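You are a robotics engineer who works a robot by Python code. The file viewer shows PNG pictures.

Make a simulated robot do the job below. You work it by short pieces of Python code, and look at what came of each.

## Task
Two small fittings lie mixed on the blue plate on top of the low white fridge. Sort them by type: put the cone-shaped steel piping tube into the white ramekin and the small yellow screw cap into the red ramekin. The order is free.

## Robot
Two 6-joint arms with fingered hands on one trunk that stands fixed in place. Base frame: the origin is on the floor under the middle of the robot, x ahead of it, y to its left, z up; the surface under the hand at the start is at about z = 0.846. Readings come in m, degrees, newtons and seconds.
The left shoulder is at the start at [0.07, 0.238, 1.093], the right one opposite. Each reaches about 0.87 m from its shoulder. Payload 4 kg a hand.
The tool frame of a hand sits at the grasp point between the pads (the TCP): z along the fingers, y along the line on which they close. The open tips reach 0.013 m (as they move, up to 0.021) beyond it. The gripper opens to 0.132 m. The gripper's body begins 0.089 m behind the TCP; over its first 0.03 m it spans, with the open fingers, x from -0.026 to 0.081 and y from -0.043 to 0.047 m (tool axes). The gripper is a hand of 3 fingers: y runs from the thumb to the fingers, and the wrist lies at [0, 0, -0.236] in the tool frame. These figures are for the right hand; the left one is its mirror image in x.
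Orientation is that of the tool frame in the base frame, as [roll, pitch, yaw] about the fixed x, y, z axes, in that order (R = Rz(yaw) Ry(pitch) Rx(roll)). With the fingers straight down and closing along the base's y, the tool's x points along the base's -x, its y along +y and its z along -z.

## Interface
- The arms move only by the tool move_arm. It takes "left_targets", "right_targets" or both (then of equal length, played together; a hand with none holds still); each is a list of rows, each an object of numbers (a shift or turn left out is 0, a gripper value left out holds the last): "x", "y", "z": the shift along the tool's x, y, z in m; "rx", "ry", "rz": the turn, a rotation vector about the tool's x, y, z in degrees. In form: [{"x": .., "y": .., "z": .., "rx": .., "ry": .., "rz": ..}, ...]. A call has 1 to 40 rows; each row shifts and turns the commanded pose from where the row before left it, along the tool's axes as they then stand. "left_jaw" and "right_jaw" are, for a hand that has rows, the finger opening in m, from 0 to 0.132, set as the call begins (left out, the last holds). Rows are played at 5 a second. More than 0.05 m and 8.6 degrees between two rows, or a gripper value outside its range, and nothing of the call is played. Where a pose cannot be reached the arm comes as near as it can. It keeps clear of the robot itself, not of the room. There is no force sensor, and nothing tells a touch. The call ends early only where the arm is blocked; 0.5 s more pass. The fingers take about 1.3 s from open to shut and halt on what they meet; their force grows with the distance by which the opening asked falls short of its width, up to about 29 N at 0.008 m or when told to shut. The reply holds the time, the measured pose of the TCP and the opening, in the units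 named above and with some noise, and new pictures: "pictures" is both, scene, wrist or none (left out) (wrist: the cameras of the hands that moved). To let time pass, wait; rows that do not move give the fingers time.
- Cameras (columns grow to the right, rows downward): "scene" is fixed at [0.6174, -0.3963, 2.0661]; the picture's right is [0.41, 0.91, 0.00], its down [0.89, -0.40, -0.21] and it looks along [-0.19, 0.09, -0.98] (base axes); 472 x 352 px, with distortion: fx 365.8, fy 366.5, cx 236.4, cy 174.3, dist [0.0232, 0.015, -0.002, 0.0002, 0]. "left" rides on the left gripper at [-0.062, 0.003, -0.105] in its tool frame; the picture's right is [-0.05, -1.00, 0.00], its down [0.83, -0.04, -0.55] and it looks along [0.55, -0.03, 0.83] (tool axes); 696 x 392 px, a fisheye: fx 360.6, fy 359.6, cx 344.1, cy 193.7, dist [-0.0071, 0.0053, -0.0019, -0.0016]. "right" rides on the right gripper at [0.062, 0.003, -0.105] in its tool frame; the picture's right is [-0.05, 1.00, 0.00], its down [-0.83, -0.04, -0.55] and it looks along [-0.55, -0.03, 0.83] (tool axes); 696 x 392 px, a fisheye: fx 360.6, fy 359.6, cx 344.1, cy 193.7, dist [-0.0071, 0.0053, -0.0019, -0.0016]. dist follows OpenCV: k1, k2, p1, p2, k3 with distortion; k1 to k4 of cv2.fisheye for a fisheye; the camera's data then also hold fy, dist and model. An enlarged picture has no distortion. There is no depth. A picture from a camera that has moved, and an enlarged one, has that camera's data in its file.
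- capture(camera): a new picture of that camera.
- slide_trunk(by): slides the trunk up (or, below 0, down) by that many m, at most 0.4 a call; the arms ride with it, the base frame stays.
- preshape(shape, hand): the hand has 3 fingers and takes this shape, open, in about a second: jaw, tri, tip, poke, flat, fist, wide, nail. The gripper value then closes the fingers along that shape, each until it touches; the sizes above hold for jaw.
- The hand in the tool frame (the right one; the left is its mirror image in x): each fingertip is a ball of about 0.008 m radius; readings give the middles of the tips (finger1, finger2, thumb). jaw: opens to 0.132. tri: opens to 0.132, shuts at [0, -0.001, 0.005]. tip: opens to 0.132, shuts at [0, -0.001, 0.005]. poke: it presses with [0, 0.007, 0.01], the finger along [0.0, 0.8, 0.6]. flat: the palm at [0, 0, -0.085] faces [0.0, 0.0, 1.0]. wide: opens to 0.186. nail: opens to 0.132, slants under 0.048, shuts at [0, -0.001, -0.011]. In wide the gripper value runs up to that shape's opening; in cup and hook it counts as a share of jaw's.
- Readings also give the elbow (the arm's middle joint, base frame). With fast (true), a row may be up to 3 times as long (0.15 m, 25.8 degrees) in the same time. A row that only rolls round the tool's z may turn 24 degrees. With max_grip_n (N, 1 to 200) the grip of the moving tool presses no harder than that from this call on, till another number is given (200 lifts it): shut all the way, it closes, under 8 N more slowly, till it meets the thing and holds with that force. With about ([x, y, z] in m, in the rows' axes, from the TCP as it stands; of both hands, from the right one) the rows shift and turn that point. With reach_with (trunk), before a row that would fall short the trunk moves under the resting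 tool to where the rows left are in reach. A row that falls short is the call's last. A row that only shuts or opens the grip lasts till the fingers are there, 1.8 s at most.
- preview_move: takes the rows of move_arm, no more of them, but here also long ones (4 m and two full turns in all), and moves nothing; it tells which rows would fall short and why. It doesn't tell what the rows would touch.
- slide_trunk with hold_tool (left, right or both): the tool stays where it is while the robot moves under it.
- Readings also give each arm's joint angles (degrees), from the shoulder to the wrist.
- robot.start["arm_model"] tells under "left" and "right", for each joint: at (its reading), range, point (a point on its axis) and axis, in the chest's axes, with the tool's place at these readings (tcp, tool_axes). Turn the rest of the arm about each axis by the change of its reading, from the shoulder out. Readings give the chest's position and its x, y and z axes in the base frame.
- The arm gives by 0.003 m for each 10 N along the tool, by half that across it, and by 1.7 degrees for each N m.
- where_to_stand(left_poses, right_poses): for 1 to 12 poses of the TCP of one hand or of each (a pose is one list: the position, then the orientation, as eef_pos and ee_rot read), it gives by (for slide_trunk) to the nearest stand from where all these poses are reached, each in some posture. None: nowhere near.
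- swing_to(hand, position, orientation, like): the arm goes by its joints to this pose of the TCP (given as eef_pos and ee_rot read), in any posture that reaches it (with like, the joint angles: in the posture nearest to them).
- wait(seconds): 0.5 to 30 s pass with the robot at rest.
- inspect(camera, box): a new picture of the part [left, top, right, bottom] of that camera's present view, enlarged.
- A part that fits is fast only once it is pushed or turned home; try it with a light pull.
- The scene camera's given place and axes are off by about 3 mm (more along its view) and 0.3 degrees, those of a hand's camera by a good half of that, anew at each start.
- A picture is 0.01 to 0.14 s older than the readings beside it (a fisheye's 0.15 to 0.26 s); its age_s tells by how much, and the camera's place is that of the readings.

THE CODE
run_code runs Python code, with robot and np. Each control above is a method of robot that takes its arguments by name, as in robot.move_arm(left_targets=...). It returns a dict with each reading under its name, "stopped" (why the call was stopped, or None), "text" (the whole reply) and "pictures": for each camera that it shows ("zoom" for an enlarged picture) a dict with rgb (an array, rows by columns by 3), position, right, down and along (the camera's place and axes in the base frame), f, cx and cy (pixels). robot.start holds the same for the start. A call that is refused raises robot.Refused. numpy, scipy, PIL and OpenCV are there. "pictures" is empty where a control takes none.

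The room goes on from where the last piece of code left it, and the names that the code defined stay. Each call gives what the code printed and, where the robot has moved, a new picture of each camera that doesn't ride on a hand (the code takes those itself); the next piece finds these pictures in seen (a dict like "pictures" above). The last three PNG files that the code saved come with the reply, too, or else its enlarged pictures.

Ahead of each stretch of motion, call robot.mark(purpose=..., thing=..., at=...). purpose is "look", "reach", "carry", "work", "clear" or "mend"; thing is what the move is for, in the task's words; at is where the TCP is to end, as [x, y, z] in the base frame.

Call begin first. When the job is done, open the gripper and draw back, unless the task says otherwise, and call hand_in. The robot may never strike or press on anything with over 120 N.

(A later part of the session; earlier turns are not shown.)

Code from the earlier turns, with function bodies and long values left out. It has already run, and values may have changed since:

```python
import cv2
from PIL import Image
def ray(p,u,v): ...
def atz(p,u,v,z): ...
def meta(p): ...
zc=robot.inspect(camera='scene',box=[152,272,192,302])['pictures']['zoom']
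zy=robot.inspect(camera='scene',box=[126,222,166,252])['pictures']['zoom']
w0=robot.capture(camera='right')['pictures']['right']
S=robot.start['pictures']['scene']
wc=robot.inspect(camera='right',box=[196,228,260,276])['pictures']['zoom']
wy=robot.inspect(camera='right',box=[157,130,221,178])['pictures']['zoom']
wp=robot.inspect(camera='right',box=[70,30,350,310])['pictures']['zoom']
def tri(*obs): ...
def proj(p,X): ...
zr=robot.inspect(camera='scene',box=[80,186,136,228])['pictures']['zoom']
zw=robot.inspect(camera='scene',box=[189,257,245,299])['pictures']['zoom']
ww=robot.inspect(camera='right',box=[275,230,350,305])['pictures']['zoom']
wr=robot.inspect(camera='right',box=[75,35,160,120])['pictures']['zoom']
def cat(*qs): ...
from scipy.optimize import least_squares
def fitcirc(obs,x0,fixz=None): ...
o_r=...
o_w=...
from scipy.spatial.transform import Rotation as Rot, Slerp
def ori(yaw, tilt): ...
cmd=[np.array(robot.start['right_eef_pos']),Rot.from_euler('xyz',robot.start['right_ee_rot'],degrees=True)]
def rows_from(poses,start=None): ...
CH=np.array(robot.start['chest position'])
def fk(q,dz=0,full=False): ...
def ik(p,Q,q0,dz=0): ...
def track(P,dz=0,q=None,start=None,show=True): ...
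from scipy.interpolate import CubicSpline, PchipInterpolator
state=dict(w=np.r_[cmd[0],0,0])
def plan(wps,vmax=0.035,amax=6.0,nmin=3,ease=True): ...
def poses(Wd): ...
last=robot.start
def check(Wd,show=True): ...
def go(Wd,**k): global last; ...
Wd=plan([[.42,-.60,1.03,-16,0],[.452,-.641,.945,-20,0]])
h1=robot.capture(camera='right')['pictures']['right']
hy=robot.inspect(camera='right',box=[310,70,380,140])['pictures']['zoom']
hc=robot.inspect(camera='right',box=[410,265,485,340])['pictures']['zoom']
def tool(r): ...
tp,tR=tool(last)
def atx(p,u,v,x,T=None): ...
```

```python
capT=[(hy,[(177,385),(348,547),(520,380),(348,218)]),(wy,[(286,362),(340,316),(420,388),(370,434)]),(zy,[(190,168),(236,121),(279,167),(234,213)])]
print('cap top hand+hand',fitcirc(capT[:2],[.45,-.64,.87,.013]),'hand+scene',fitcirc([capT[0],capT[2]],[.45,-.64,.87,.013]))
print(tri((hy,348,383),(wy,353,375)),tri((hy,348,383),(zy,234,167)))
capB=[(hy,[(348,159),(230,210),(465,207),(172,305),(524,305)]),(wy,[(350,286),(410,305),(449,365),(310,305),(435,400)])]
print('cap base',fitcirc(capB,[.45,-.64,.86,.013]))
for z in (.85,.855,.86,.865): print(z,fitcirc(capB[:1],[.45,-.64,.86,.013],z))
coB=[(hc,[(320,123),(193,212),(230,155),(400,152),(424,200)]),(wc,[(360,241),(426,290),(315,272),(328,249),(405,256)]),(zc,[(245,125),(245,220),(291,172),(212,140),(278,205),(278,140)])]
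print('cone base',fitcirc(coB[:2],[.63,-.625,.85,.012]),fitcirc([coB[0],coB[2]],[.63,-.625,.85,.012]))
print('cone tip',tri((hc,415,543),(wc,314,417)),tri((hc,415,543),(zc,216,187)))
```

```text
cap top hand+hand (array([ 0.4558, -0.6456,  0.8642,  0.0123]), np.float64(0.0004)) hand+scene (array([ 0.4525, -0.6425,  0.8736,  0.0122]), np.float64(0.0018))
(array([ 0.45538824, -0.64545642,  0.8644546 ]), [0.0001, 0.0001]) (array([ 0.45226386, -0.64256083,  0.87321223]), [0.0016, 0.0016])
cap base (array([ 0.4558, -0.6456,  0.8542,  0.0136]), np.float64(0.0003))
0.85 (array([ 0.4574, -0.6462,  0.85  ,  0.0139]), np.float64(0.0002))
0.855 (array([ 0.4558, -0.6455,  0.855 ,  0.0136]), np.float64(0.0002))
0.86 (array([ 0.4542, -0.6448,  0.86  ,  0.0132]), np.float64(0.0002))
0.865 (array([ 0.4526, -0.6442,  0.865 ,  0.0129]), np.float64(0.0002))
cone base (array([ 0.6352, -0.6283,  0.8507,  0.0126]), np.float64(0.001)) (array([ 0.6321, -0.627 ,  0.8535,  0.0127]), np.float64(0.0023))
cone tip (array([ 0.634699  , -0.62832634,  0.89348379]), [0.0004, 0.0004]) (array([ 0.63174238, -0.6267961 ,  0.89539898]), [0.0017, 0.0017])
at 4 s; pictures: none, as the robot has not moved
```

```python
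hr=robot.inspect(camera='right',box=[20,0,190,60])['pictures']['zoom']
hs=robot.inspect(camera='right',box=[205,290,365,380])['pictures']['zoom']
ht=robot.inspect(camera='right',box=[215,100,485,235])['pictures']['zoom']
zs=robot.inspect(camera='scene',box=[100,290,156,332])['pictures']['zoom']
vis=ht['rgb'].copy()
for t in last['right_fingertips']:
    X=tp+tR.apply(t);u,v=proj(ht,X);rad=ht['f']*0.008/((X-ht['position'])@ht['along'])
    cv2.circle(vis,(int(round(u)),int(round(v))),int(round(rad)),(255,0,0),1)
Image.fromarray(vis).save('a.png')
views={'s':[zy,zc,zr,zw,zs,S],'0':[wy,wc,ww,wr,w0,wp],'1':[hy,hc,h1,hr,hs,ht]}
TOOL={'0':tool(robot.start),'1':tool(last)}
def key(p):
    for k,v in views.items():
        if any(p is q for q in v): return k
def adj(p,c,k=None):
    k=k or key(p);q=dict(p)
    if k=='s': dt,dR=c['s'][:3],Rot.from_rotvec(c['s'][3:])
    else:
        R=TOOL[k][1];dt=R.apply(c['h'][:3])+c[k][:3];dR=Rot.from_rotvec(R.apply(c['h'][3:])+c[k][3:])
    q['position']=p['position']+dt
    for a in('right','down','along'):q[a]=dR.apply(p[a])
    return q
circles={'capT':(capT,[.455,-.645,.865,.0123]),'capB':(capB,[.455,-.645,.855,.0136]),'coB':(coB,[.634,-.628,.85,.0126]),
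 'coT':([(zc,[(201,187),(231,187),(216,171),(216,204)]),(wc,[(295,415),(334,420),(313,403),(315,432)]),(hc,[(373,548),(458,539),(417,517),(412,570)])],[.634,-.628,.893,.004]),
 'red':(o_r,[.318,-.715,.895,.045]),'white':(o_w,[.665,-.483,.895,.045])}
def bundle():
    ks=['s','h']+list(TOOL)
    sig={'s':np.r_[.003,.003,.005,[np.radians(.3)]*3],'h':np.r_[[.0017]*3,[np.radians(.17)]*3]}
    for k in TOOL:sig[k]=np.r_[[.0004]*3,[np.radians(.08)]*3]
    def un(x):
        c={k:x[6*i:6*i+6]*sig[k] for i,k in enumerate(ks)};n=6*len(ks)
        return c,{k:x[n+4*i:n+4*i+4] for i,k in enumerate(circles)}
    def f(x):
        c,C=un(x);r=list(x[:6*len(ks)])
        for k,(obs,_) in circles.items():
            X=C[k]
            for p,pts in obs:
                q=adj(p,c);s=0.0008 if k in('red','white') else 0.0003
                r+=[(np.linalg.norm(atz(q,u,v,X[2])[:2]-X[:2])-X[3])/s for u,v in pts]
        r+=list((C['capT'][:2]-C['capB'][:2])/.0002)+list((C['coT'][:2]-C['coB'][:2])/.0002)
        return np.array(r)
    x0=np.r_[np.zeros(6*len(ks)),np.concatenate([v[1] for v in circles.values()])]
    s=least_squares(f,x0,x_scale='jac');cov=np.linalg.inv(s.jac.T@s.jac);sd=np.sqrt(np.diag(cov));c,C=un(s.x)
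    n=6*len(ks)
    for i,k in enumerate(C):print(k,C[k].round(4),'+-',sd[n+4*i:n+4*i+4].round(4))
    print({k:(v/sig[k]).round(1) for k,v in c.items()},'cost',s.cost)
    return c,C
c,C=bundle()
```

```text
capT [ 0.4538 -0.6456  0.8666  0.0123] +- [0.0017 0.0016 0.002  0.0001]
capB [ 0.4538 -0.6456  0.8568  0.0135] +- [0.0017 0.0016 0.002  0.0002]
coB [ 0.6343 -0.6291  0.8501  0.0125] +- [0.0019 0.0018 0.002  0.0001]
coT [ 0.6342 -0.6291  0.8928  0.0041] +- [0.0019 0.0018 0.002  0.0001]
red [ 0.3188 -0.7202  0.8941  0.0452] +- [0.0016 0.0017 0.0023 0.0003]
white [ 0.6673 -0.4853  0.8943  0.0451] +- [0.002  0.0018 0.0022 0.0003]
{'s': array([ 0.2, -0.1, -0.1, -0.5, -0.3, -0. ]), 'h': array([ 0.3, -0.4, -0. ,  0.5,  0.6, -0.3]), '0': array([ 0.3, -0.2,  0.3, -0.3, -0.1,  0.6]), '1': array([-0.3,  0.2, -0.3,  0.2,  0.4, -0.5])} cost 22.683174793984197
at 4 s; pictures: a.png
```

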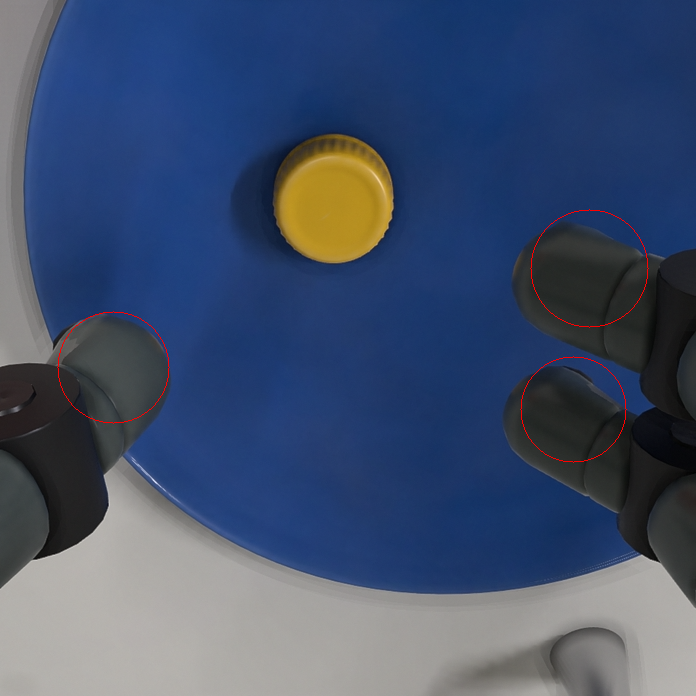

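```python
robot.mark(purpose='reach',thing='small yellow screw cap',at=[.4545,-.646,.868])
Wd=plan([[.4545,-.646,.90,-20,0],[.4545,-.646,.868,-20,0]],vmax=0.018)
r=go(Wd)
h2=robot.capture(camera='right')['pictures']['right']
hy2=robot.inspect(camera='right',box=[235,90,485,240])['pictures']['zoom']
Image.fromarray(h2['rgb']).save('a.png');Image.fromarray(hy2['rgb']).save('b.png')
```

```text
stopped None | pos [0.4557, -0.6462, 0.8698] cmd [ 0.4545 -0.646   0.868 ] rot err 0.22
gap 0.0496 tips [[0.0117, 0.0328, 0.0049], [-0.0115, 0.0332, 0.0056], [-0.0004, -0.0335, 0.0043]] q [-34.0, 119.1, 0.0, 67.9, -51.0, 68.5, 89.2] chest [0.001, 0.001, 1.0929] t 5.3
at 5 s; pictures: scene, a.png, b.png
```

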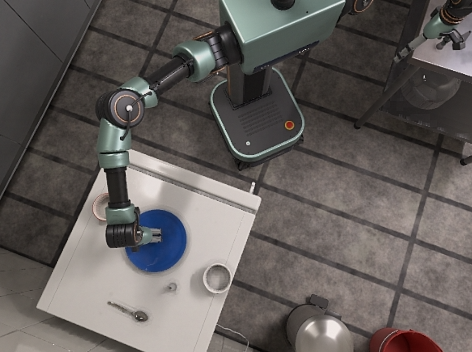

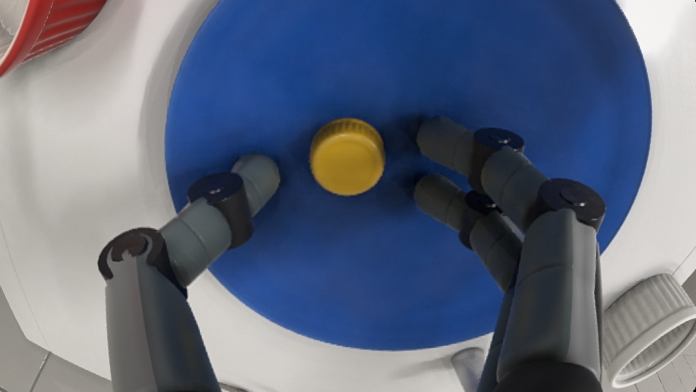

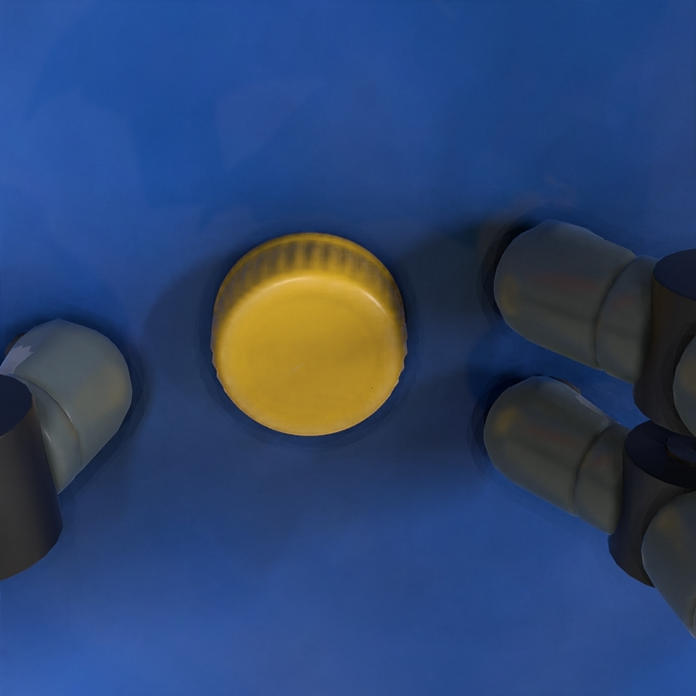

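```python
views['2']=[h2,hy2];TOOL['2']=tool(last)
capT.append((hy2,[(219,358),(310,435),(400,355),(310,273)]))
capB.append((hy2,[(310,233),(250,254),(370,253),(215,315),(403,312)]))
c,C=bundle()
tp,tR=tool(last)
print('cap top in tool',tR.inv().apply(C['capT'][:3]-tp).round(4),'base',tR.inv().apply(C['capB'][:3]-tp).round(4))
print('raw, by size:')
for z in (.862,.865,.868,.871):print(fitcirc(capT[-1:],[.45,-.64,.86,.013],z),fitcirc(capT[:1],[.45,-.64,.86,.013],z))
```

```text
capT [ 0.4539 -0.645   0.8666  0.0123] +- [0.0017 0.0015 0.0019 0.0001]
capB [ 0.454  -0.645   0.8566  0.0135] +- [0.0017 0.0016 0.0019 0.0001]
coB [ 0.6344 -0.6284  0.8501  0.0125] +- [0.0019 0.0017 0.002  0.0001]
coT [ 0.6343 -0.6284  0.8928  0.0041] +- [0.0018 0.0017 0.0019 0.0001]
red [ 0.319  -0.7196  0.894   0.0452] +- [0.0016 0.0016 0.0022 0.0003]
white [ 0.6673 -0.4847  0.8945  0.0451] +- [0.002  0.0018 0.0021 0.0003]
{'s': array([ 0.1, -0.1, -0.2, -0.4, -0.3,  0.1]), 'h': array([ 0.2, -0.4, -0.1,  0.1,  0.7, -0.3]), '0': array([ 0.3, -0.1,  0.3, -0.2, -0.3,  0.6]), '1': array([-0.3,  1. , -0.5,  0.7,  0.5, -0.3]), '2': array([-0. , -0.8,  0.2, -0.3, -0. , -0.2])} cost 24.623067051023572
cap top in tool [0.0021 0.0005 0.0032] base [0.002  0.0005 0.0132]
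raw, by size:
(array([ 0.4571, -0.6451,  0.862 ,  0.0127]), np.float64(0.0001)) (array([ 0.4567, -0.6459,  0.862 ,  0.0127]), np.float64(0.0001))
(array([ 0.4556, -0.6445,  0.865 ,  0.0124]), np.float64(0.0001)) (array([ 0.4557, -0.6455,  0.865 ,  0.0125]), np.float64(0.0001))
(array([ 0.454 , -0.6439,  0.868 ,  0.012 ]), np.float64(0.0001)) (array([ 0.4547, -0.645 ,  0.868 ,  0.0123]), np.float64(0.0))
(array([ 0.4524, -0.6433,  0.871 ,  0.0117]), np.float64(0.0001)) (array([ 0.4537, -0.6446,  0.871 ,  0.0121]), np.float64(0.0))
at 5 s; pictures: none, as the robot has not moved
```

```python
r=go([state['w']],right_jaw=0.0,max_grip_n=8)
g=robot.inspect(camera='right',box=[235,90,485,240])['pictures']['zoom']
```

```text
stopped None | pos [0.4553, -0.6464, 0.87] cmd [ 0.4545 -0.646   0.868 ] rot err 0.14
gap 0.0387 tips [[0.0117, 0.0271, 0.0049], [-0.0119, 0.0281, 0.0047], [0.0001, -0.0277, 0.0039]] q [-34.0, 119.1, 0.0, 67.9, -51.1, 68.6, 89.3] chest [0.0008, 0.001, 1.0928] t 6.0
at 6 s; pictures: scene, 036_zoom.png
```

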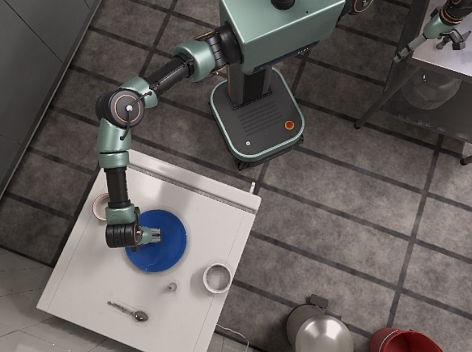

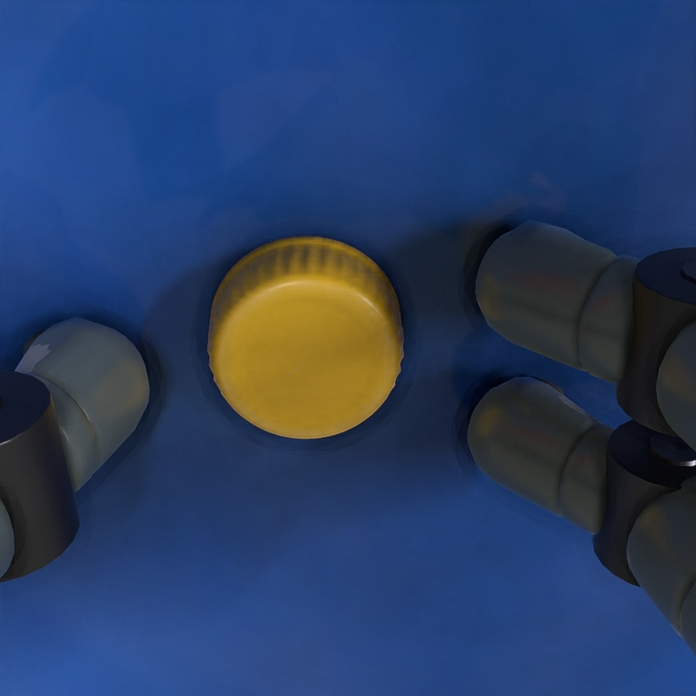

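```python
r=robot.wait(seconds=0.5);last=r
print(r['time_s'],r['right_eef_pos'],r['right_finger_gap'],r['right_fingertips'])
g=robot.inspect(camera='right',box=[235,90,485,240])['pictures']['zoom']
```

```text
6.5 [0.4555, -0.6475, 0.8704] 0.0286 [[0.012, 0.0221, 0.0059], [-0.0117, 0.0218, 0.0049], [0.0, -0.022, 0.004]]
at 7 s; pictures: scene, 039_zoom.png
```

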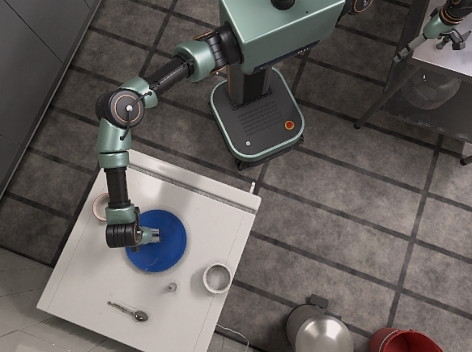

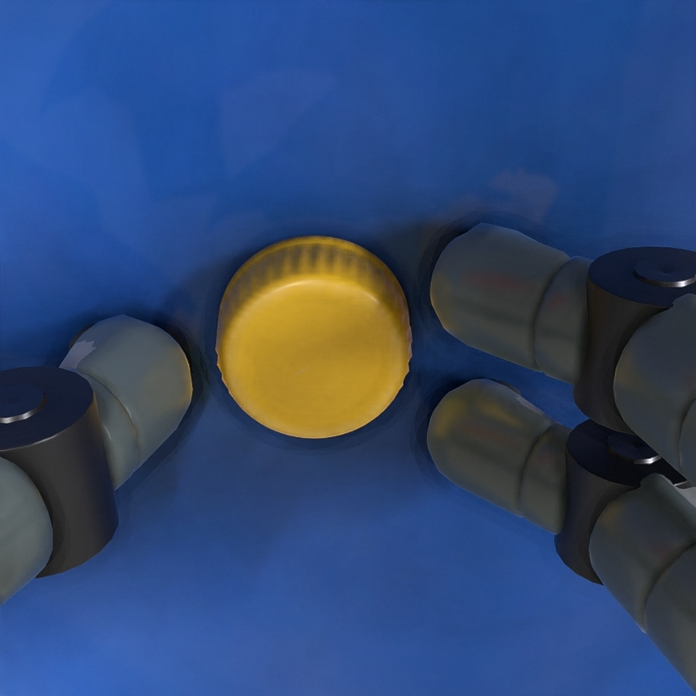

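```python
r=robot.wait(seconds=0.7);last=r
print(r['time_s'],r['right_eef_pos'],r['right_finger_gap'],r['right_fingertips'])
g=robot.inspect(camera='right',box=[235,90,485,240])['pictures']['zoom']
```

```text
7.2 [0.4558, -0.6456, 0.8705] 0.0219 [[0.0121, 0.0209, 0.0049], [-0.0116, 0.0172, 0.0053], [0.0004, -0.0199, 0.0043]]
at 7 s; pictures: scene, 042_zoom.png
```

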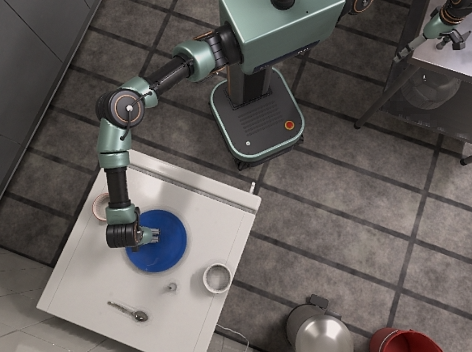

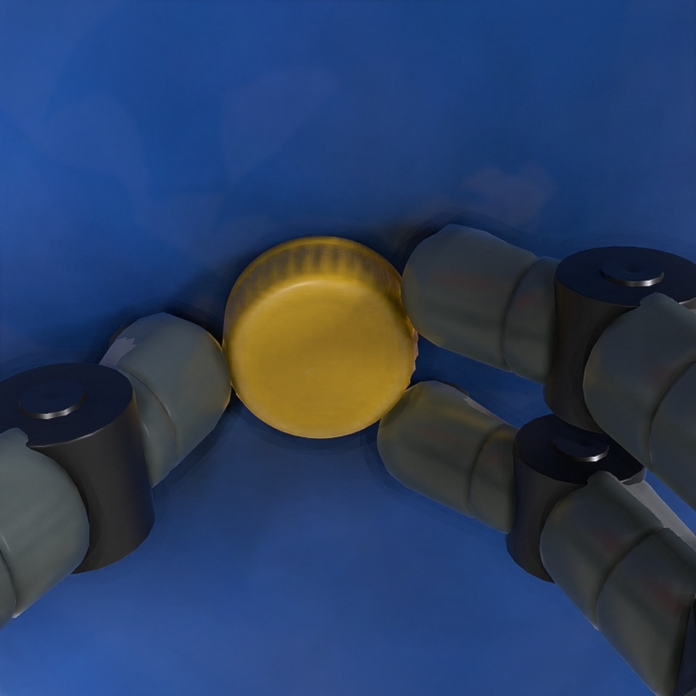

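```python
print('joints',atx(g,632,268,0.023),atx(g,50,400,0.011),atx(g,556,272,0.023),atx(g,134,392,.011))
Wd=plan([[.4545,-.646,.89,-20,0],[.42,-.665,.935,-24,-6],[.322,-.718,.93,-32,-15]],vmax=0.025,amax=4)
check(Wd)
robot.mark(purpose='carry',thing='small yellow screw cap',at=[.320,-.719,.885])
r=go(Wd)
h3=robot.capture(camera='right')['pictures']['right']
hr3=robot.inspect(camera='right',box=[215,10,475,270])['pictures']['zoom']
Image.fromarray(h3['rgb']).save('a.png');Image.fromarray(hr3['rgb']).save('b.png')
```

```text
joints [ 0.023   0.0325 -0.0182] [ 0.011  -0.0291 -0.0186] [ 0.023   0.0249 -0.0182] [ 0.011  -0.0199 -0.0178]
n 11 min [-33.2 108.7   0.   51.3 -63.2  69.2  85.5   0. ] max [-22.  119.9   0.   68.  -51.4  98.9  89.5   0. ] step [1.7 2.2 0.  3.1 2.4 4.9 0.6]
every row is in reach
right fingertips at the last pose, as now bent (base frame): [[0.322, -0.693, 0.929], [0.339, -0.709, 0.922], [0.31, -0.734, 0.926]]
stopped None | pos [0.3213, -0.718, 0.9297] cmd [ 0.322 -0.718  0.93 ] rot err 0.47
gap 0.0208 tips [[0.0121, 0.0203, 0.0052], [-0.0117, 0.0164, 0.0036], [0.0005, -0.0174, 0.0042]] q [-21.5, 108.6, 0.0, 51.3, -63.4, 99.6, 85.3] chest [0.002, -0.0011, 1.0928] t 10.6
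at 11 s; pictures: scene, a.png, b.png
```

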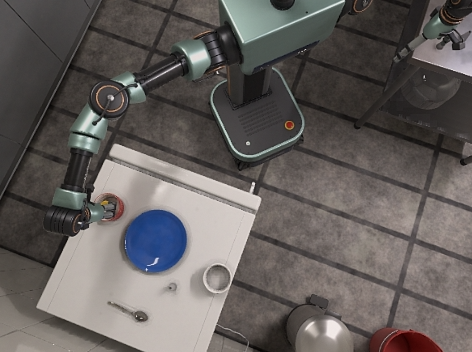

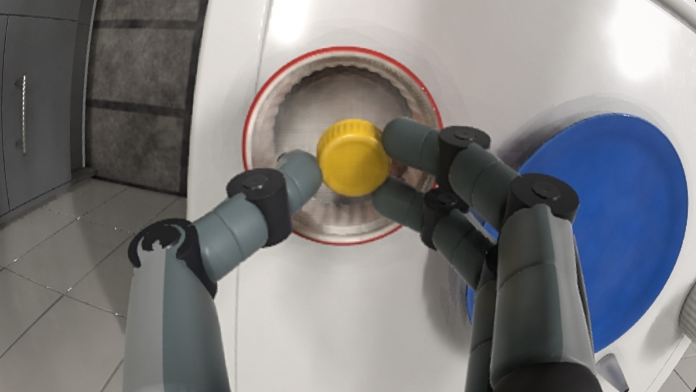

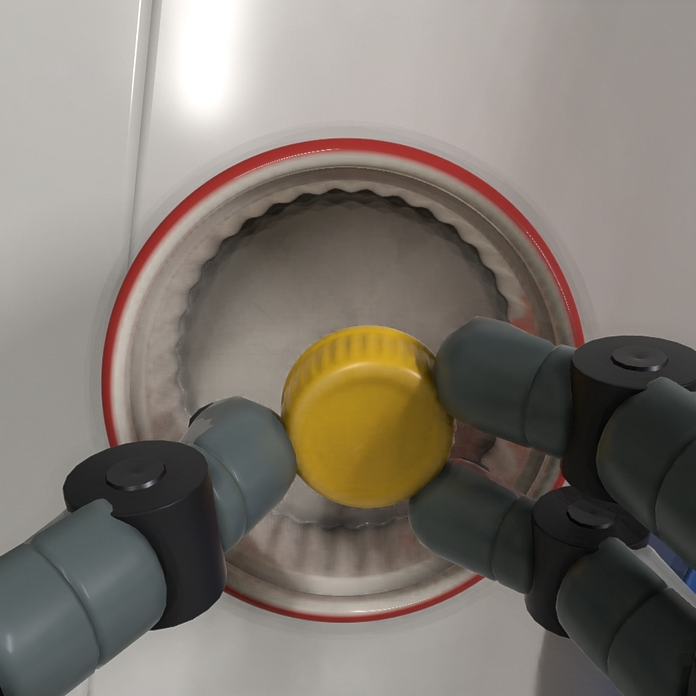

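```python
views['3']=[h3,hr3];TOOL['3']=tool(last)
o_r.append((hr3,[(103,380),(345,139),(345,622),(175,207),(520,212),(580,335),(250,604),(460,592)]))
c,C=bundle()
q3=adj(hr3,c)
print('inner rim',fitcirc([(q3,[(345,166),(131,380),(345,597),(195,228),(500,232)])],[.32,-.72,.89,.04],C['red'][2]))
for z in(.852,.856,.86):print('floor',fitcirc([(q3,[(345,190),(180,360),(345,527),(228,235),(470,240)])],[.32,-.72,.86,.035],z))
print('joints',atx(hr3,640,357,0.023),atx(hr3,135,473,0.011),atx(hr3,572,362,0.023),atx(hr3,208,462,.011))
print('mid joints',atx(h3,545,190,0.024),atx(h3,158,238,0.012))
def hand_pts(yf,yt):
    # yf, yt: tip centres of fingers / thumb (abs y). points on outer surfaces
    P=[]
    a=np.linspace(0,2*np.pi,16,endpoint=False)
    for x0,sg,yy in((.012,1,yf),(-.012,1,yf),(0,-1,yt)):
        tip=np.array([x0,sg*yy,.005]);j1=np.array([x0,sg*(yy+.011),-.0185]);j2=np.array([x0,sg*(yy+.023),-.046])
        for A,B,rr in((tip,j1,.0088),(j1,j2,.0095)):
            for s in np.linspace(0,1,6):
                cc=A+(B-A)*s
                P+=[cc+rr*np.array([np.cos(t),np.sin(t)*.92,np.sin(t)*.39*sg]) for t in a]
        for J,rr,hw in((j1,.0085,.011),(j2,.0095,.012)):
            P+=[J+np.array([e*hw,rr*np.cos(t),rr*np.sin(t)]) for t in a for e in(-1,1)]
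    return np.array(P)
def clearance(p,R,P,cen,zrim):
    X=R.apply(P)+p;rr=np.linalg.norm(X[:,:2]-cen,axis=1);h=X[:,2]-zrim
    d1=np.hypot(np.maximum(np.maximum(.040-rr,rr-.0455),0),np.maximum(h,0))-np.where((h<0)&(rr>.04),rr-.04,0)
    d2=np.hypot(np.maximum(np.maximum(.036-rr,rr-.0455),0),np.maximum(h+.008,0))-np.where((h<-.008)&(rr>.036),rr-.036,0)
    return min(d1.min(),d2.min())
def best(R,P,cen,zrim,z):
    return max((round(clearance(np.array([cen[0]+dx,cen[1]+dy,z]),R,P,cen,zrim),4),round(cen[0]+dx,4),round(cen[1]+dy,4)) for dx in np.arange(-.016,.0161,.001) for dy in np.arange(-.016,.0161,.001))
P=hand_pts(.0235,.0235)
zr_=C['red'][2]+.002
for z in (.875,.88,.885,.89): print(z,best(ori(-32,-15),P,C['red'][:2],zr_,z))
```

```text
capT [ 0.4538 -0.6449  0.8667  0.0123] +- [0.0016 0.0014 0.0017 0.0001]
capB [ 0.4539 -0.6449  0.8567  0.0135] +- [0.0016 0.0014 0.0018 0.0001]
coB [ 0.6343 -0.6283  0.8501  0.0125] +- [0.0018 0.0016 0.0018 0.0001]
coT [ 0.6342 -0.6283  0.8928  0.0041] +- [0.0018 0.0016 0.0017 0.0001]
red [ 0.3189 -0.7196  0.894   0.0452] +- [0.0015 0.0015 0.0018 0.0002]
white [ 0.6672 -0.4846  0.8945  0.0451] +- [0.0019 0.0017 0.002  0.0003]
{'s': array([ 0.2, -0.1, -0.2, -0.4, -0.3,  0.1]), 'h': array([ 0.3, -0.3, -0.1,  0.1,  0.7, -0.4]), '0': array([ 0.3, -0.1,  0.4, -0.2, -0.3,  0.6]), '1': array([-0.3,  0.9, -0.5,  0.6,  0.5, -0.3]), '2': array([-0.1, -0.9,  0.2, -0.4,  0. , -0.2]), '3': array([ 0.1,  0.1, -0. ,  0.1, -0.1,  0. ])} cost 25.163281130463844
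inner rim (array([ 0.3186, -0.7189,  0.894 ,  0.0403]), np.float64(0.0002))
floor (array([ 0.3194, -0.7195,  0.852 ,  0.0396]), np.float64(0.0005))
floor (array([ 0.3189, -0.7191,  0.856 ,  0.0388]), np.float64(0.0005))
floor (array([ 0.3184, -0.7187,  0.86  ,  0.038 ]), np.float64(0.0005))
joints [ 0.023   0.0319 -0.0206] [ 0.011  -0.0261 -0.0204] [ 0.023   0.0245 -0.021 ] [ 0.011  -0.0176 -0.0186]
mid joints [ 0.024   0.0411 -0.0497] [ 0.012  -0.046  -0.0456]
0.875 (np.float64(-0.0081), np.float64(0.3079), np.float64(-0.7146))
0.88 (np.float64(-0.0056), np.float64(0.3099), np.float64(-0.7166))
0.885 (np.float64(-0.0038), np.float64(0.3109), np.float64(-0.7176))
0.89 (np.float64(-0.0008), np.float64(0.3129), np.float64(-0.7186))
at 11 s; pictures: none, as the robot has not moved
```

```python
P=hand_pts(.023,.023)
for tilt in(-15,-13):
  for z in (.89,.892,.894,.897):
    b=best(ori(-32,tilt),P,C['red'][:2],zr_,z)
    q,e=ik(np.array([b[1],b[2],z]),ori(-32,tilt),last['right_joint angles'])
    print(tilt,z,b,q.round(0),round(e,4))
```

```text
-15 0.89 (np.float64(-0.0004), np.float64(0.3139), np.float64(-0.7196)) [-21. 104.   0.  54. -68.  96.  87.] 0.0
-15 0.892 (np.float64(0.0004), np.float64(0.3169), np.float64(-0.7216)) [-24. 106.   0.  53. -64.  95.  86.] 0.0
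-15 0.894 (np.float64(0.0022), np.float64(0.3149), np.float64(-0.7196)) [-21. 104.   0.  54. -67.  96.  87.] 0.0
-15 0.897 (np.float64(0.0032), np.float64(0.3149), np.float64(-0.7186)) [-20. 104.   0.  54. -68.  97.  87.] 0.0
-13 0.89 (np.float64(-0.0004), np.float64(0.3129), np.float64(-0.7186)) [ -8.  97.   0.  58. -80. 100.  90.] 0.0
-13 0.892 (np.float64(0.001), np.float64(0.3159), np.float64(-0.7196)) [-12. 100.   0.  57. -75.  98.  89.] 0.0
-13 0.894 (np.float64(0.002), np.float64(0.3159), np.float64(-0.7206)) [-13. 101.   0.  57. -74.  98.  89.] 0.0
-13 0.897 (np.float64(0.0031), np.float64(0.3159), np.float64(-0.7186)) [-11. 100.   0.  57. -76.  99.  90.] 0.0
at 11 s; pictures: none, as the robot has not moved
```

```python
robot.mark(purpose='carry',thing='small yellow screw cap',at=[.3158,-.7198,.893])
Wd=plan([[.3158,-.7198,.893,-32,-15]],vmax=0.013)
r=go(Wd)
a=robot.capture(camera='right')['pictures']['right']
ok=abs(r['right_eef_pos'][2]-.893)<.003 and r['stopped'] is None
if ok:
    robot.mark(purpose='clear',thing='small yellow screw cap',at=[.3158,-.7198,.893])
    r=go([state['w']]*2,right_jaw=0.031)
b=robot.capture(camera='right')['pictures']['right']
Image.fromarray(a['rgb']).save('a.png');Image.fromarray(b['rgb']).save('b.png')
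```

```text
stopped None | pos [0.3149, -0.7193, 0.8949] cmd [ 0.3158 -0.7198  0.893 ] rot err 0.47
gap 0.0199 tips [[0.0121, 0.0203, 0.0052], [-0.012, 0.0162, 0.0045], [0.0005, -0.0174, 0.0042]] q [-21.3, 104.8, 0.0, 53.4, -66.4, 96.7, 86.2] chest [0.0022, -0.0013, 1.0928] t 11.8
stopped None | pos [0.3148, -0.7202, 0.8936] cmd [ 0.3158 -0.7198  0.893 ] rot err 0.51
gap 0.0309 tips [[0.0116, 0.0224, 0.005], [-0.0126, 0.0217, 0.0046], [0.0004, -0.0223, 0.0035]] q [-20.9, 104.6, 0.0, 53.5, -66.7, 96.8, 86.2] chest [0.0019, -0.0009, 1.0928] t 13.5
at 14 s; pictures: scene, a.png, b.png
```

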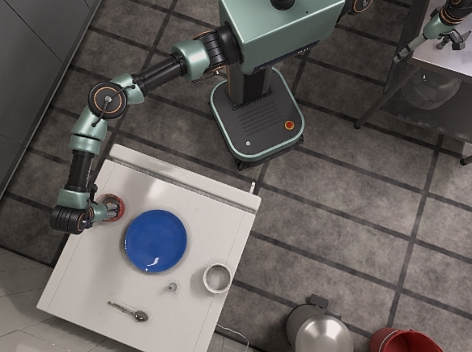

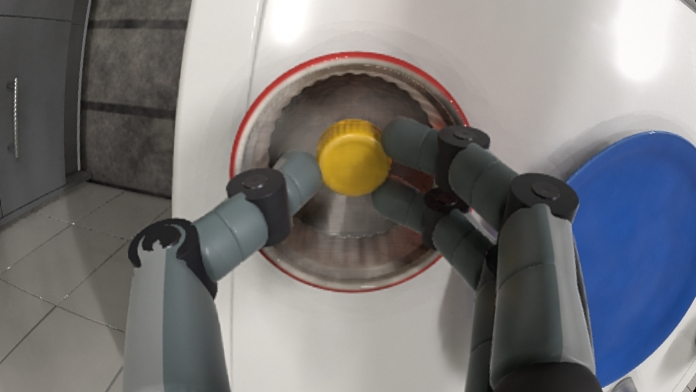

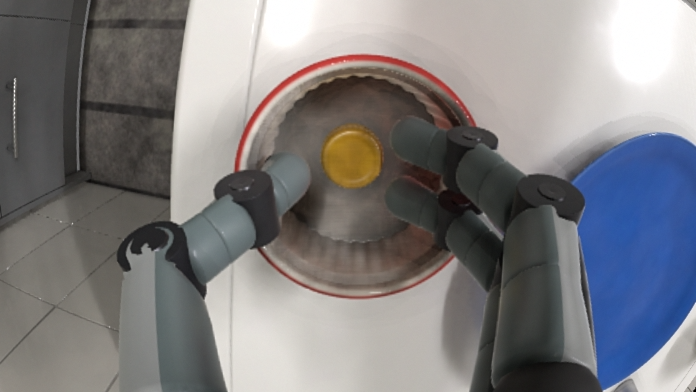

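```python
Wd=plan([[.318,-.720,.922,-32,-15],[.37,-.70,.96,-29,-8],[.55,-.64,.965,-19,14],[.626,-.626,.925,-15,21]],vmax=0.035,amax=5)
check(Wd)
print(np.round(Wd,3))
```

```text
n 15 min [-51.7 105.5   0.   50.2 -66.2  51.6  75.6   0. ] max [-19.4 137.8   0.   62.1 -20.6  98.7  90.    0. ] step [4.4 3.3 0.  2.6 5.3 5.9 2.6]
every row is in reach
right fingertips at the last pose, as now bent (base frame): [[0.622, -0.601, 0.916], [0.643, -0.608, 0.925], [0.621, -0.647, 0.922]]
[[  0.316  -0.72    0.904 -32.    -15.   ]
 [  0.318  -0.72    0.921 -32.    -15.   ]
 [  0.329  -0.716   0.939 -31.444 -13.69 ]
 [  0.349  -0.708   0.954 -30.217 -10.814]
 [  0.376  -0.698   0.96  -28.646  -7.192]
 [  0.406  -0.687   0.962 -26.944  -3.282]
 [  0.438  -0.675   0.963 -25.178   0.765]
 [  0.47   -0.664   0.964 -23.391   4.791]
 [  0.502  -0.653   0.965 -21.631   8.638]
 [  0.533  -0.644   0.965 -19.945  12.146]
 [  0.561  -0.637   0.964 -18.389  15.152]
 [  0.585  -0.633   0.954 -17.121  17.452]
 [  0.604  -0.629   0.942 -16.16   19.107]
 [  0.617  -0.627   0.931 -15.453  20.275]
 [  0.626  -0.626   0.925 -15.     21.   ]]
at 14 s; pictures: scene
```

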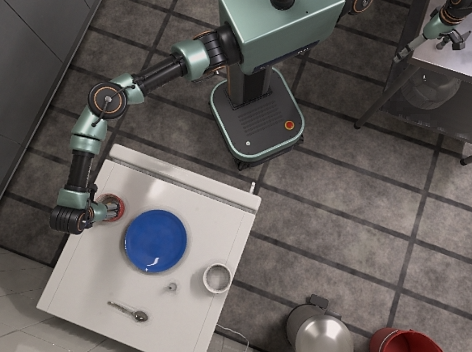

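```python
robot.mark(purpose='reach',thing='cone-shaped steel piping tube',at=[.634,-.628,.878])
r=go(Wd)
h4=robot.capture(camera='right')['pictures']['right']
hc4=robot.inspect(camera='right',box=[270,70,430,230])['pictures']['zoom']
Image.fromarray(h4['rgb']).save('a.png');Image.fromarray(hc4['rgb']).save('b.png')
```

```text
stopped None | pos [0.6254, -0.6259, 0.9244] cmd [ 0.626 -0.626  0.925] rot err 0.22
gap 0.0307 tips [[0.0116, 0.0224, 0.005], [-0.0123, 0.0236, 0.0051], [-0.0001, -0.024, 0.0042]] q [-50.8, 137.5, 0.0, 51.0, -21.5, 51.7, 75.9] chest [0.0018, -0.0009, 1.0935] t 17.0
at 17 s; pictures: scene, a.png, b.png
```

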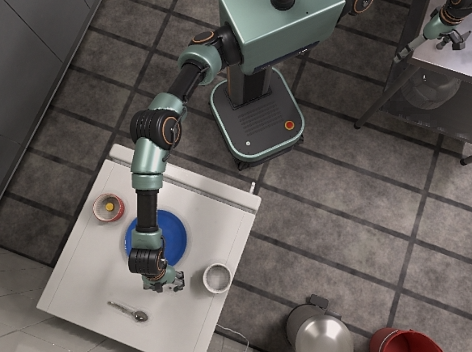

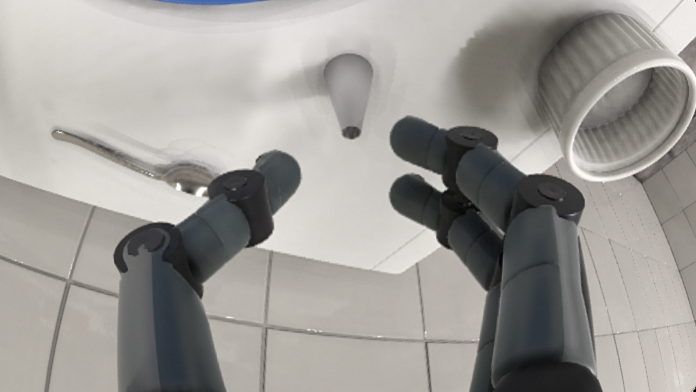

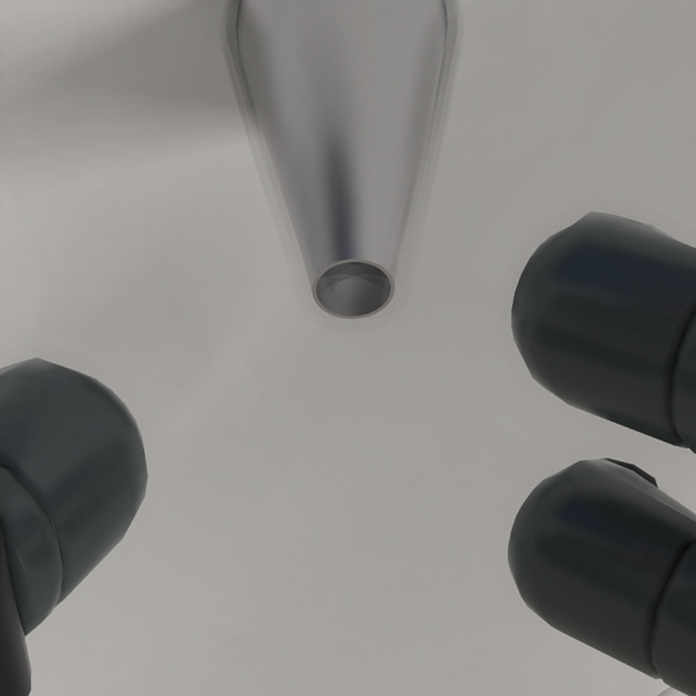

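```python
hb4=robot.inspect(camera='right',box=[300,45,400,145])['pictures']['zoom']
hw4=robot.inspect(camera='right',box=[520,5,696,190])['pictures']['zoom']
views['4']=[h4,hc4,hb4,hw4];TOOL['4']=tool(last)
circles['coT'][0].append((hc4,[(313,289),(394,288),(353,259),(354,318)]))
c,C=bundle()
tp,tR=tool(last)
print('raw at z',atz(hc4,353.5,288.5,C['coT'][2]).round(4))
P=hand_pts(.019,.019)
for z in (.885,.89,.895,.9):
    b=best(ori(18,26),P,C['white'][:2],C['white'][2]+.002,z)
    q,e=ik(np.array([b[1],b[2],z]),ori(18,26),last['right_joint angles'])
    print(z,b,q.round(1),round(e,4))
```

```text
capT [ 0.4533 -0.6432  0.8674  0.0123] +- [0.0016 0.0013 0.0015 0.0001]
capB [ 0.4534 -0.6432  0.8574  0.0135] +- [0.0016 0.0013 0.0015 0.0001]
coB [ 0.6337 -0.6258  0.8509  0.0125] +- [0.0018 0.0014 0.0015 0.0001]
coT [ 0.6336 -0.6258  0.8936  0.0041] +- [0.0018 0.0014 0.0014 0.0001]
red [ 0.3187 -0.7184  0.8949  0.0452] +- [0.0015 0.0014 0.0016 0.0002]
white [ 0.666  -0.4821  0.8951  0.0451] +- [0.0019 0.0015 0.0017 0.0003]
{'s': array([ 0.1,  0.2, -0. , -0.2, -0.1,  0.8]), 'h': array([ 0.9,  0.1, -0.6,  0.1,  0.8, -1.6]), '0': array([ 0. ,  0. ,  0.5, -0.2, -0.2,  0.9]), '1': array([ 0.1,  1.5, -0.5,  1. ,  0.3,  0.2]), '2': array([ 0.3, -0.1,  0.2, -0. , -0.2,  0. ]), '3': array([ 0.2,  0. , -0.1,  0. , -0.1,  0. ]), '4': array([-0.6, -1.6, -0.2, -0.6,  0.3, -0.6])} cost 30.52652363187339
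raw at z [ 0.6358 -0.6256  0.8936]
0.885 (np.float64(-0.0024), np.float64(0.678), np.float64(-0.4811)) [-54.9 146.7   0.   60.8   1.4  42.1  40. ] 0.0
0.89 (np.float64(0.0003), np.float64(0.677), np.float64(-0.4821)) [-54.2 146.5   0.   60.9   0.8  42.5  40.3] 0.0
0.895 (np.float64(0.0017), np.float64(0.677), np.float64(-0.4811)) [-53.6 146.6   0.   61.1   0.3  42.9  40.8] 0.0
0.9 (np.float64(0.0047), np.float64(0.675), np.float64(-0.4821)) [-52.7 146.3   0.   61.6  -0.5  43.1  41.3] 0.0
at 17 s; pictures: 060_zoom.png, 061_zoom.png
```

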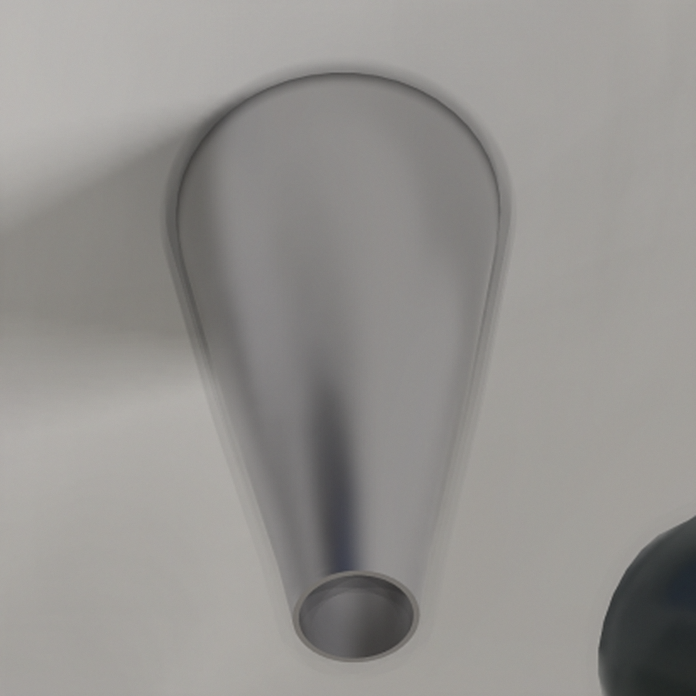

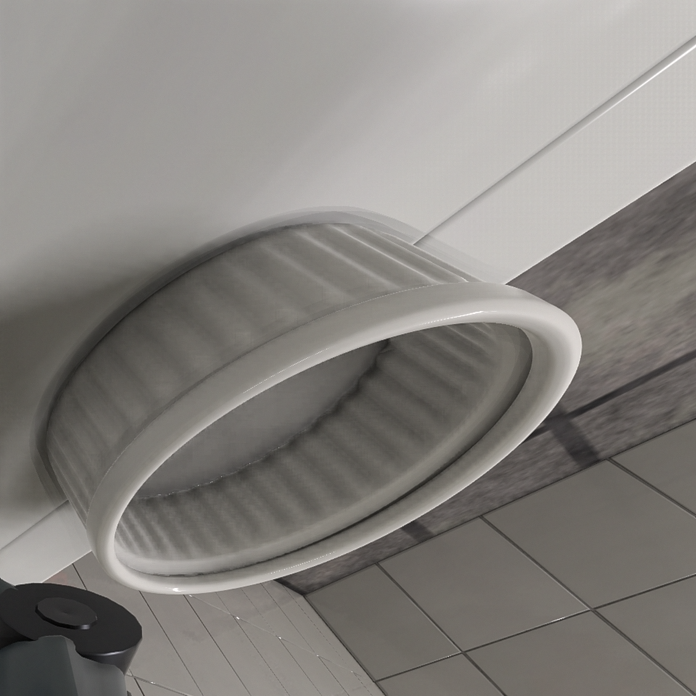

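```python
robot.mark(purpose='reach',thing='cone-shaped steel piping tube',at=[.6327,-.6265,.877])
Wd=plan([[.6322,-.6265,.903,-15,21],[.6327,-.6265,.877,-15,21]],vmax=0.015)
r=go(Wd)
h5=robot.capture(camera='right')['pictures']['right']
hc5=robot.inspect(camera='right',box=[260,90,450,280])['pictures']['zoom']
Image.fromarray(h5['rgb']).save('a.png');Image.fromarray(hc5['rgb']).save('b.png')
```

```text
stopped None | pos [0.6326, -0.6268, 0.8768] cmd [ 0.6327 -0.6265  0.877 ] rot err 0.32
gap 0.0307 tips [[0.0116, 0.0224, 0.005], [-0.0123, 0.0236, 0.0051], [-0.0001, -0.024, 0.0042]] q [-57.7, 138.1, 0.0, 49.5, -16.5, 47.2, 73.4] chest [0.0018, -0.001, 1.0935] t 18.4
at 18 s; pictures: scene, a.png, b.png
```

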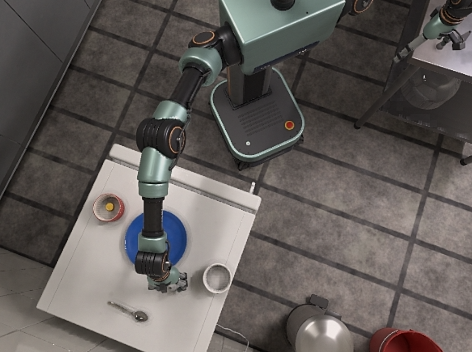

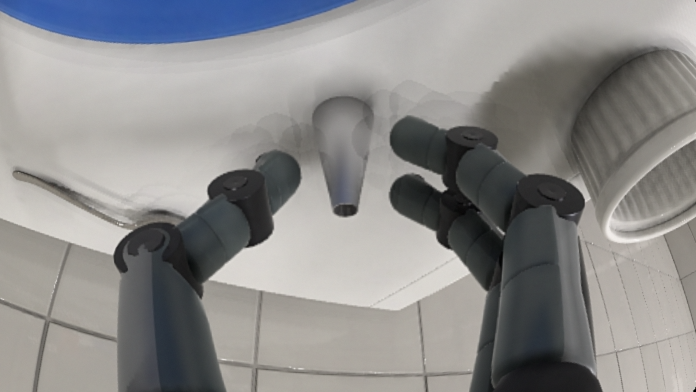

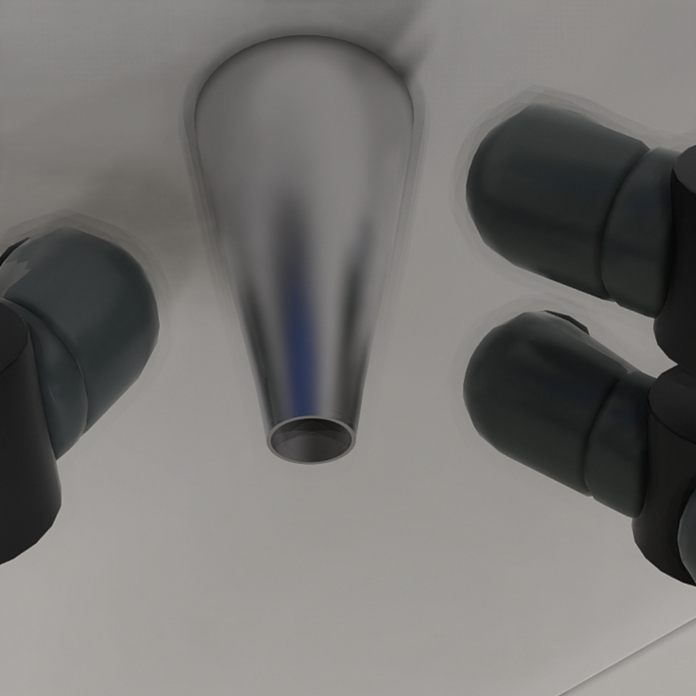

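```python
views['5']=[h5,hc5];TOOL['5']=tool(last)
circles['coT'][0].append((hc5,[(267,440),(355,438),(311,415),(311,464)]))
coB.append((hc5,[(303,35),(196,118),(413,110),(228,60),(380,56)]))
coB.append((hb4,[(340,72),(177,215),(500,205),(225,112),(455,110)]))
c,C=bundle()
tp,tR=tool(last)
A=tR.inv().apply(C['coT'][:3]-tp);B=tR.inv().apply(C['coB'][:3]-tp)
print('tip',A.round(4),'base',B.round(4))
ax=(A-B)/np.linalg.norm(A-B)
q5=adj(hc5,c)
for t,(u,v) in zip(last['right_fingertips'],[(541,186),(530,384),(86,305)]):
    o,d=ray(q5,u,v);o=tR.inv().apply(o-tp);d=tR.inv().apply(d);T=o+d*((np.array(t)-o)@d)
    for X in (np.array(t),T):
        h=(X-B)@ax;w=X-B-h*ax;print(X.round(4),'height',h.round(4),'offset',w.round(4),'r',round(.0125-.0084*h/.0427,4))
```

```text
capT [ 0.4553 -0.6451  0.8647  0.0123] +- [0.0014 0.0013 0.0014 0.0001]
capB [ 0.4554 -0.6451  0.8547  0.0136] +- [0.0014 0.0013 0.0015 0.0001]
coB [ 0.6364 -0.6281  0.8472  0.0126] +- [0.0014 0.0013 0.0014 0.0001]
coT [ 0.6363 -0.628   0.8903  0.0042] +- [0.0014 0.0013 0.0013 0.0001]
red [ 0.3202 -0.7201  0.8926  0.0453] +- [0.0013 0.0014 0.0016 0.0002]
white [ 0.669  -0.4838  0.8916  0.0452] +- [0.0015 0.0014 0.0016 0.0003]
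{'s': array([ 0.4,  0.1,  0.2, -0.3, -0.4,  0.6]), 'h': array([-0.8, -0.1,  0.3,  0.8,  1.8, -1. ]), '0': array([ 0.2,  0.1,  0.5,  0.1, -0.4,  0.9]), '1': array([-0. ,  1.2, -1.2,  0.8,  1.1, -0.3]), '2': array([-0.8, -0.5, -0.3, -0.2,  0.4, -0.2]), '3': array([ 0.4, -0.1,  0.1, -0.1, -0.3,  0. ]), '4': array([-2.9, -2.5, -2.3, -0.8,  1.9, -1.2]), '5': array([ 3.1,  1.8,  3.2,  0.2, -1.9,  0.9])} cost 59.34723007505679
tip [-0.0084 -0.0002 -0.0112] base [ 0.0067 -0.0002  0.029 ]
[0.0116 0.0224 0.005 ] height 0.0208 offset [ 0.0122  0.0226 -0.0046] r 0.0084
[0.0096 0.0225 0.0041] height 0.0224 offset [ 0.0108  0.0227 -0.004 ] r 0.0081
[-0.0123  0.0236  0.0051] height 0.0291 offset [-0.0088  0.0238  0.0033] r 0.0068
[-0.0135  0.0227  0.0045] height 0.0301 offset [-0.0096  0.0229  0.0036] r 0.0066
[-0.0001 -0.024   0.0042] height 0.0256 offset [ 0.0022 -0.0238 -0.0009] r 0.0075
[-0.0013 -0.0229  0.0038] height 0.0265 offset [ 0.0013 -0.0226 -0.0005] r 0.0073
at 18 s; pictures: none, as the robot has not moved
```

```python
hc6=robot.inspect(camera='right',box=[260,90,450,280])['pictures']['zoom']
print('change since last picture',np.abs(hc6['rgb'].astype(int)-hc5['rgb']).mean(), hc6['position']-hc5['position'])
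w=state['w'].copy(); w[:3]+=np.array([0,0,-.003])+cmd[1].apply([0,-.0013,0])
robot.mark(purpose='reach',thing='cone-shaped steel piping tube',at=[float(v) for v in w[:3]])
r=go([w]*7,right_jaw=0.0,max_grip_n=8)
g=robot.inspect(camera='right',box=[260,90,450,280])['pictures']['zoom']
```

```text
change since last picture 6.850804542652045 [0. 0. 0.]
stopped None | pos [0.6312, -0.627, 0.8745] cmd [ 0.6324 -0.6278  0.874 ] rot err 0.3
gap 0.0087 tips [[0.0115, 0.0132, 0.0044], [-0.0118, 0.0119, 0.0053], [-0.0004, -0.0131, 0.0045]] q [-58.1, 138.0, 0.0, 49.2, -16.1, 47.1, 73.0] chest [0.0016, -0.0008, 1.0935] t 20.0
at 20 s; pictures: scene, 066_zoom.png, 068_zoom.png
```

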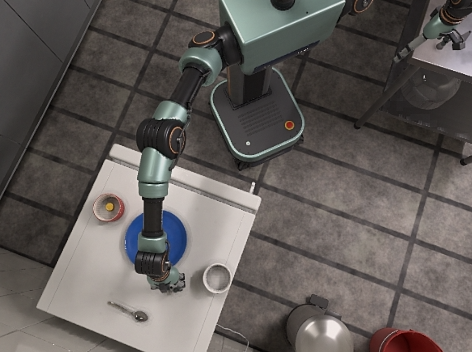

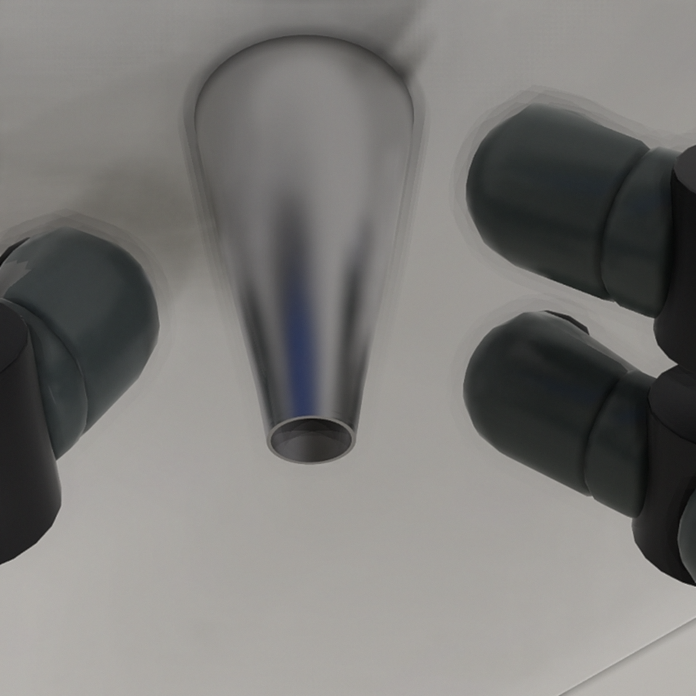

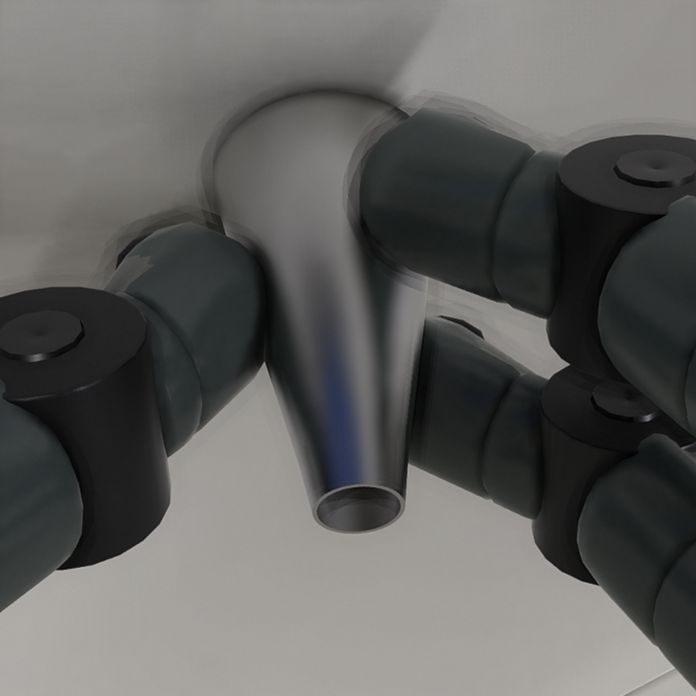

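```python
robot.mark(purpose='carry',thing='cone-shaped steel piping tube',at=[.677,-.483,.893])
w=state['w'].copy();w[2]=.912
Wd=plan([w],vmax=0.013)
r=go(Wd)
g2=robot.inspect(camera='right',box=[260,90,450,280])['pictures']['zoom']
Wd=plan([[.640,-.60,.938,-9,22.5],[.662,-.52,.942,10,26],[.673,-.484,.935,18,27]],vmax=0.022,amax=5.5)
check(Wd)
```

```text
stopped None | pos [0.6306, -0.6268, 0.9122] cmd [ 0.6324 -0.6278  0.912 ] rot err 0.28
gap 0.0074 tips [[0.0121, 0.0113, 0.0049], [-0.0112, 0.0112, 0.0047], [0.0001, -0.011, 0.003]] q [-54.0, 138.3, 0.0, 48.8, -18.7, 51.1, 74.5] chest [0.0016, -0.0008, 1.0935] t 21.3
n 10 min [-54.1 138.7   0.   48.5 -18.6  45.5  43.    0. ] max [-46.7 145.6   0.   62.1  -2.9  51.2  73.6   0. ] step [2.2 1.2 0.  3.2 3.1 1.8 5.2]
every row is in reach
right fingertips at the last pose, as now bent (base frame): [[0.661, -0.476, 0.925], [0.682, -0.469, 0.936], [0.677, -0.494, 0.932]]
at 21 s; pictures: scene, 071_zoom.png
```

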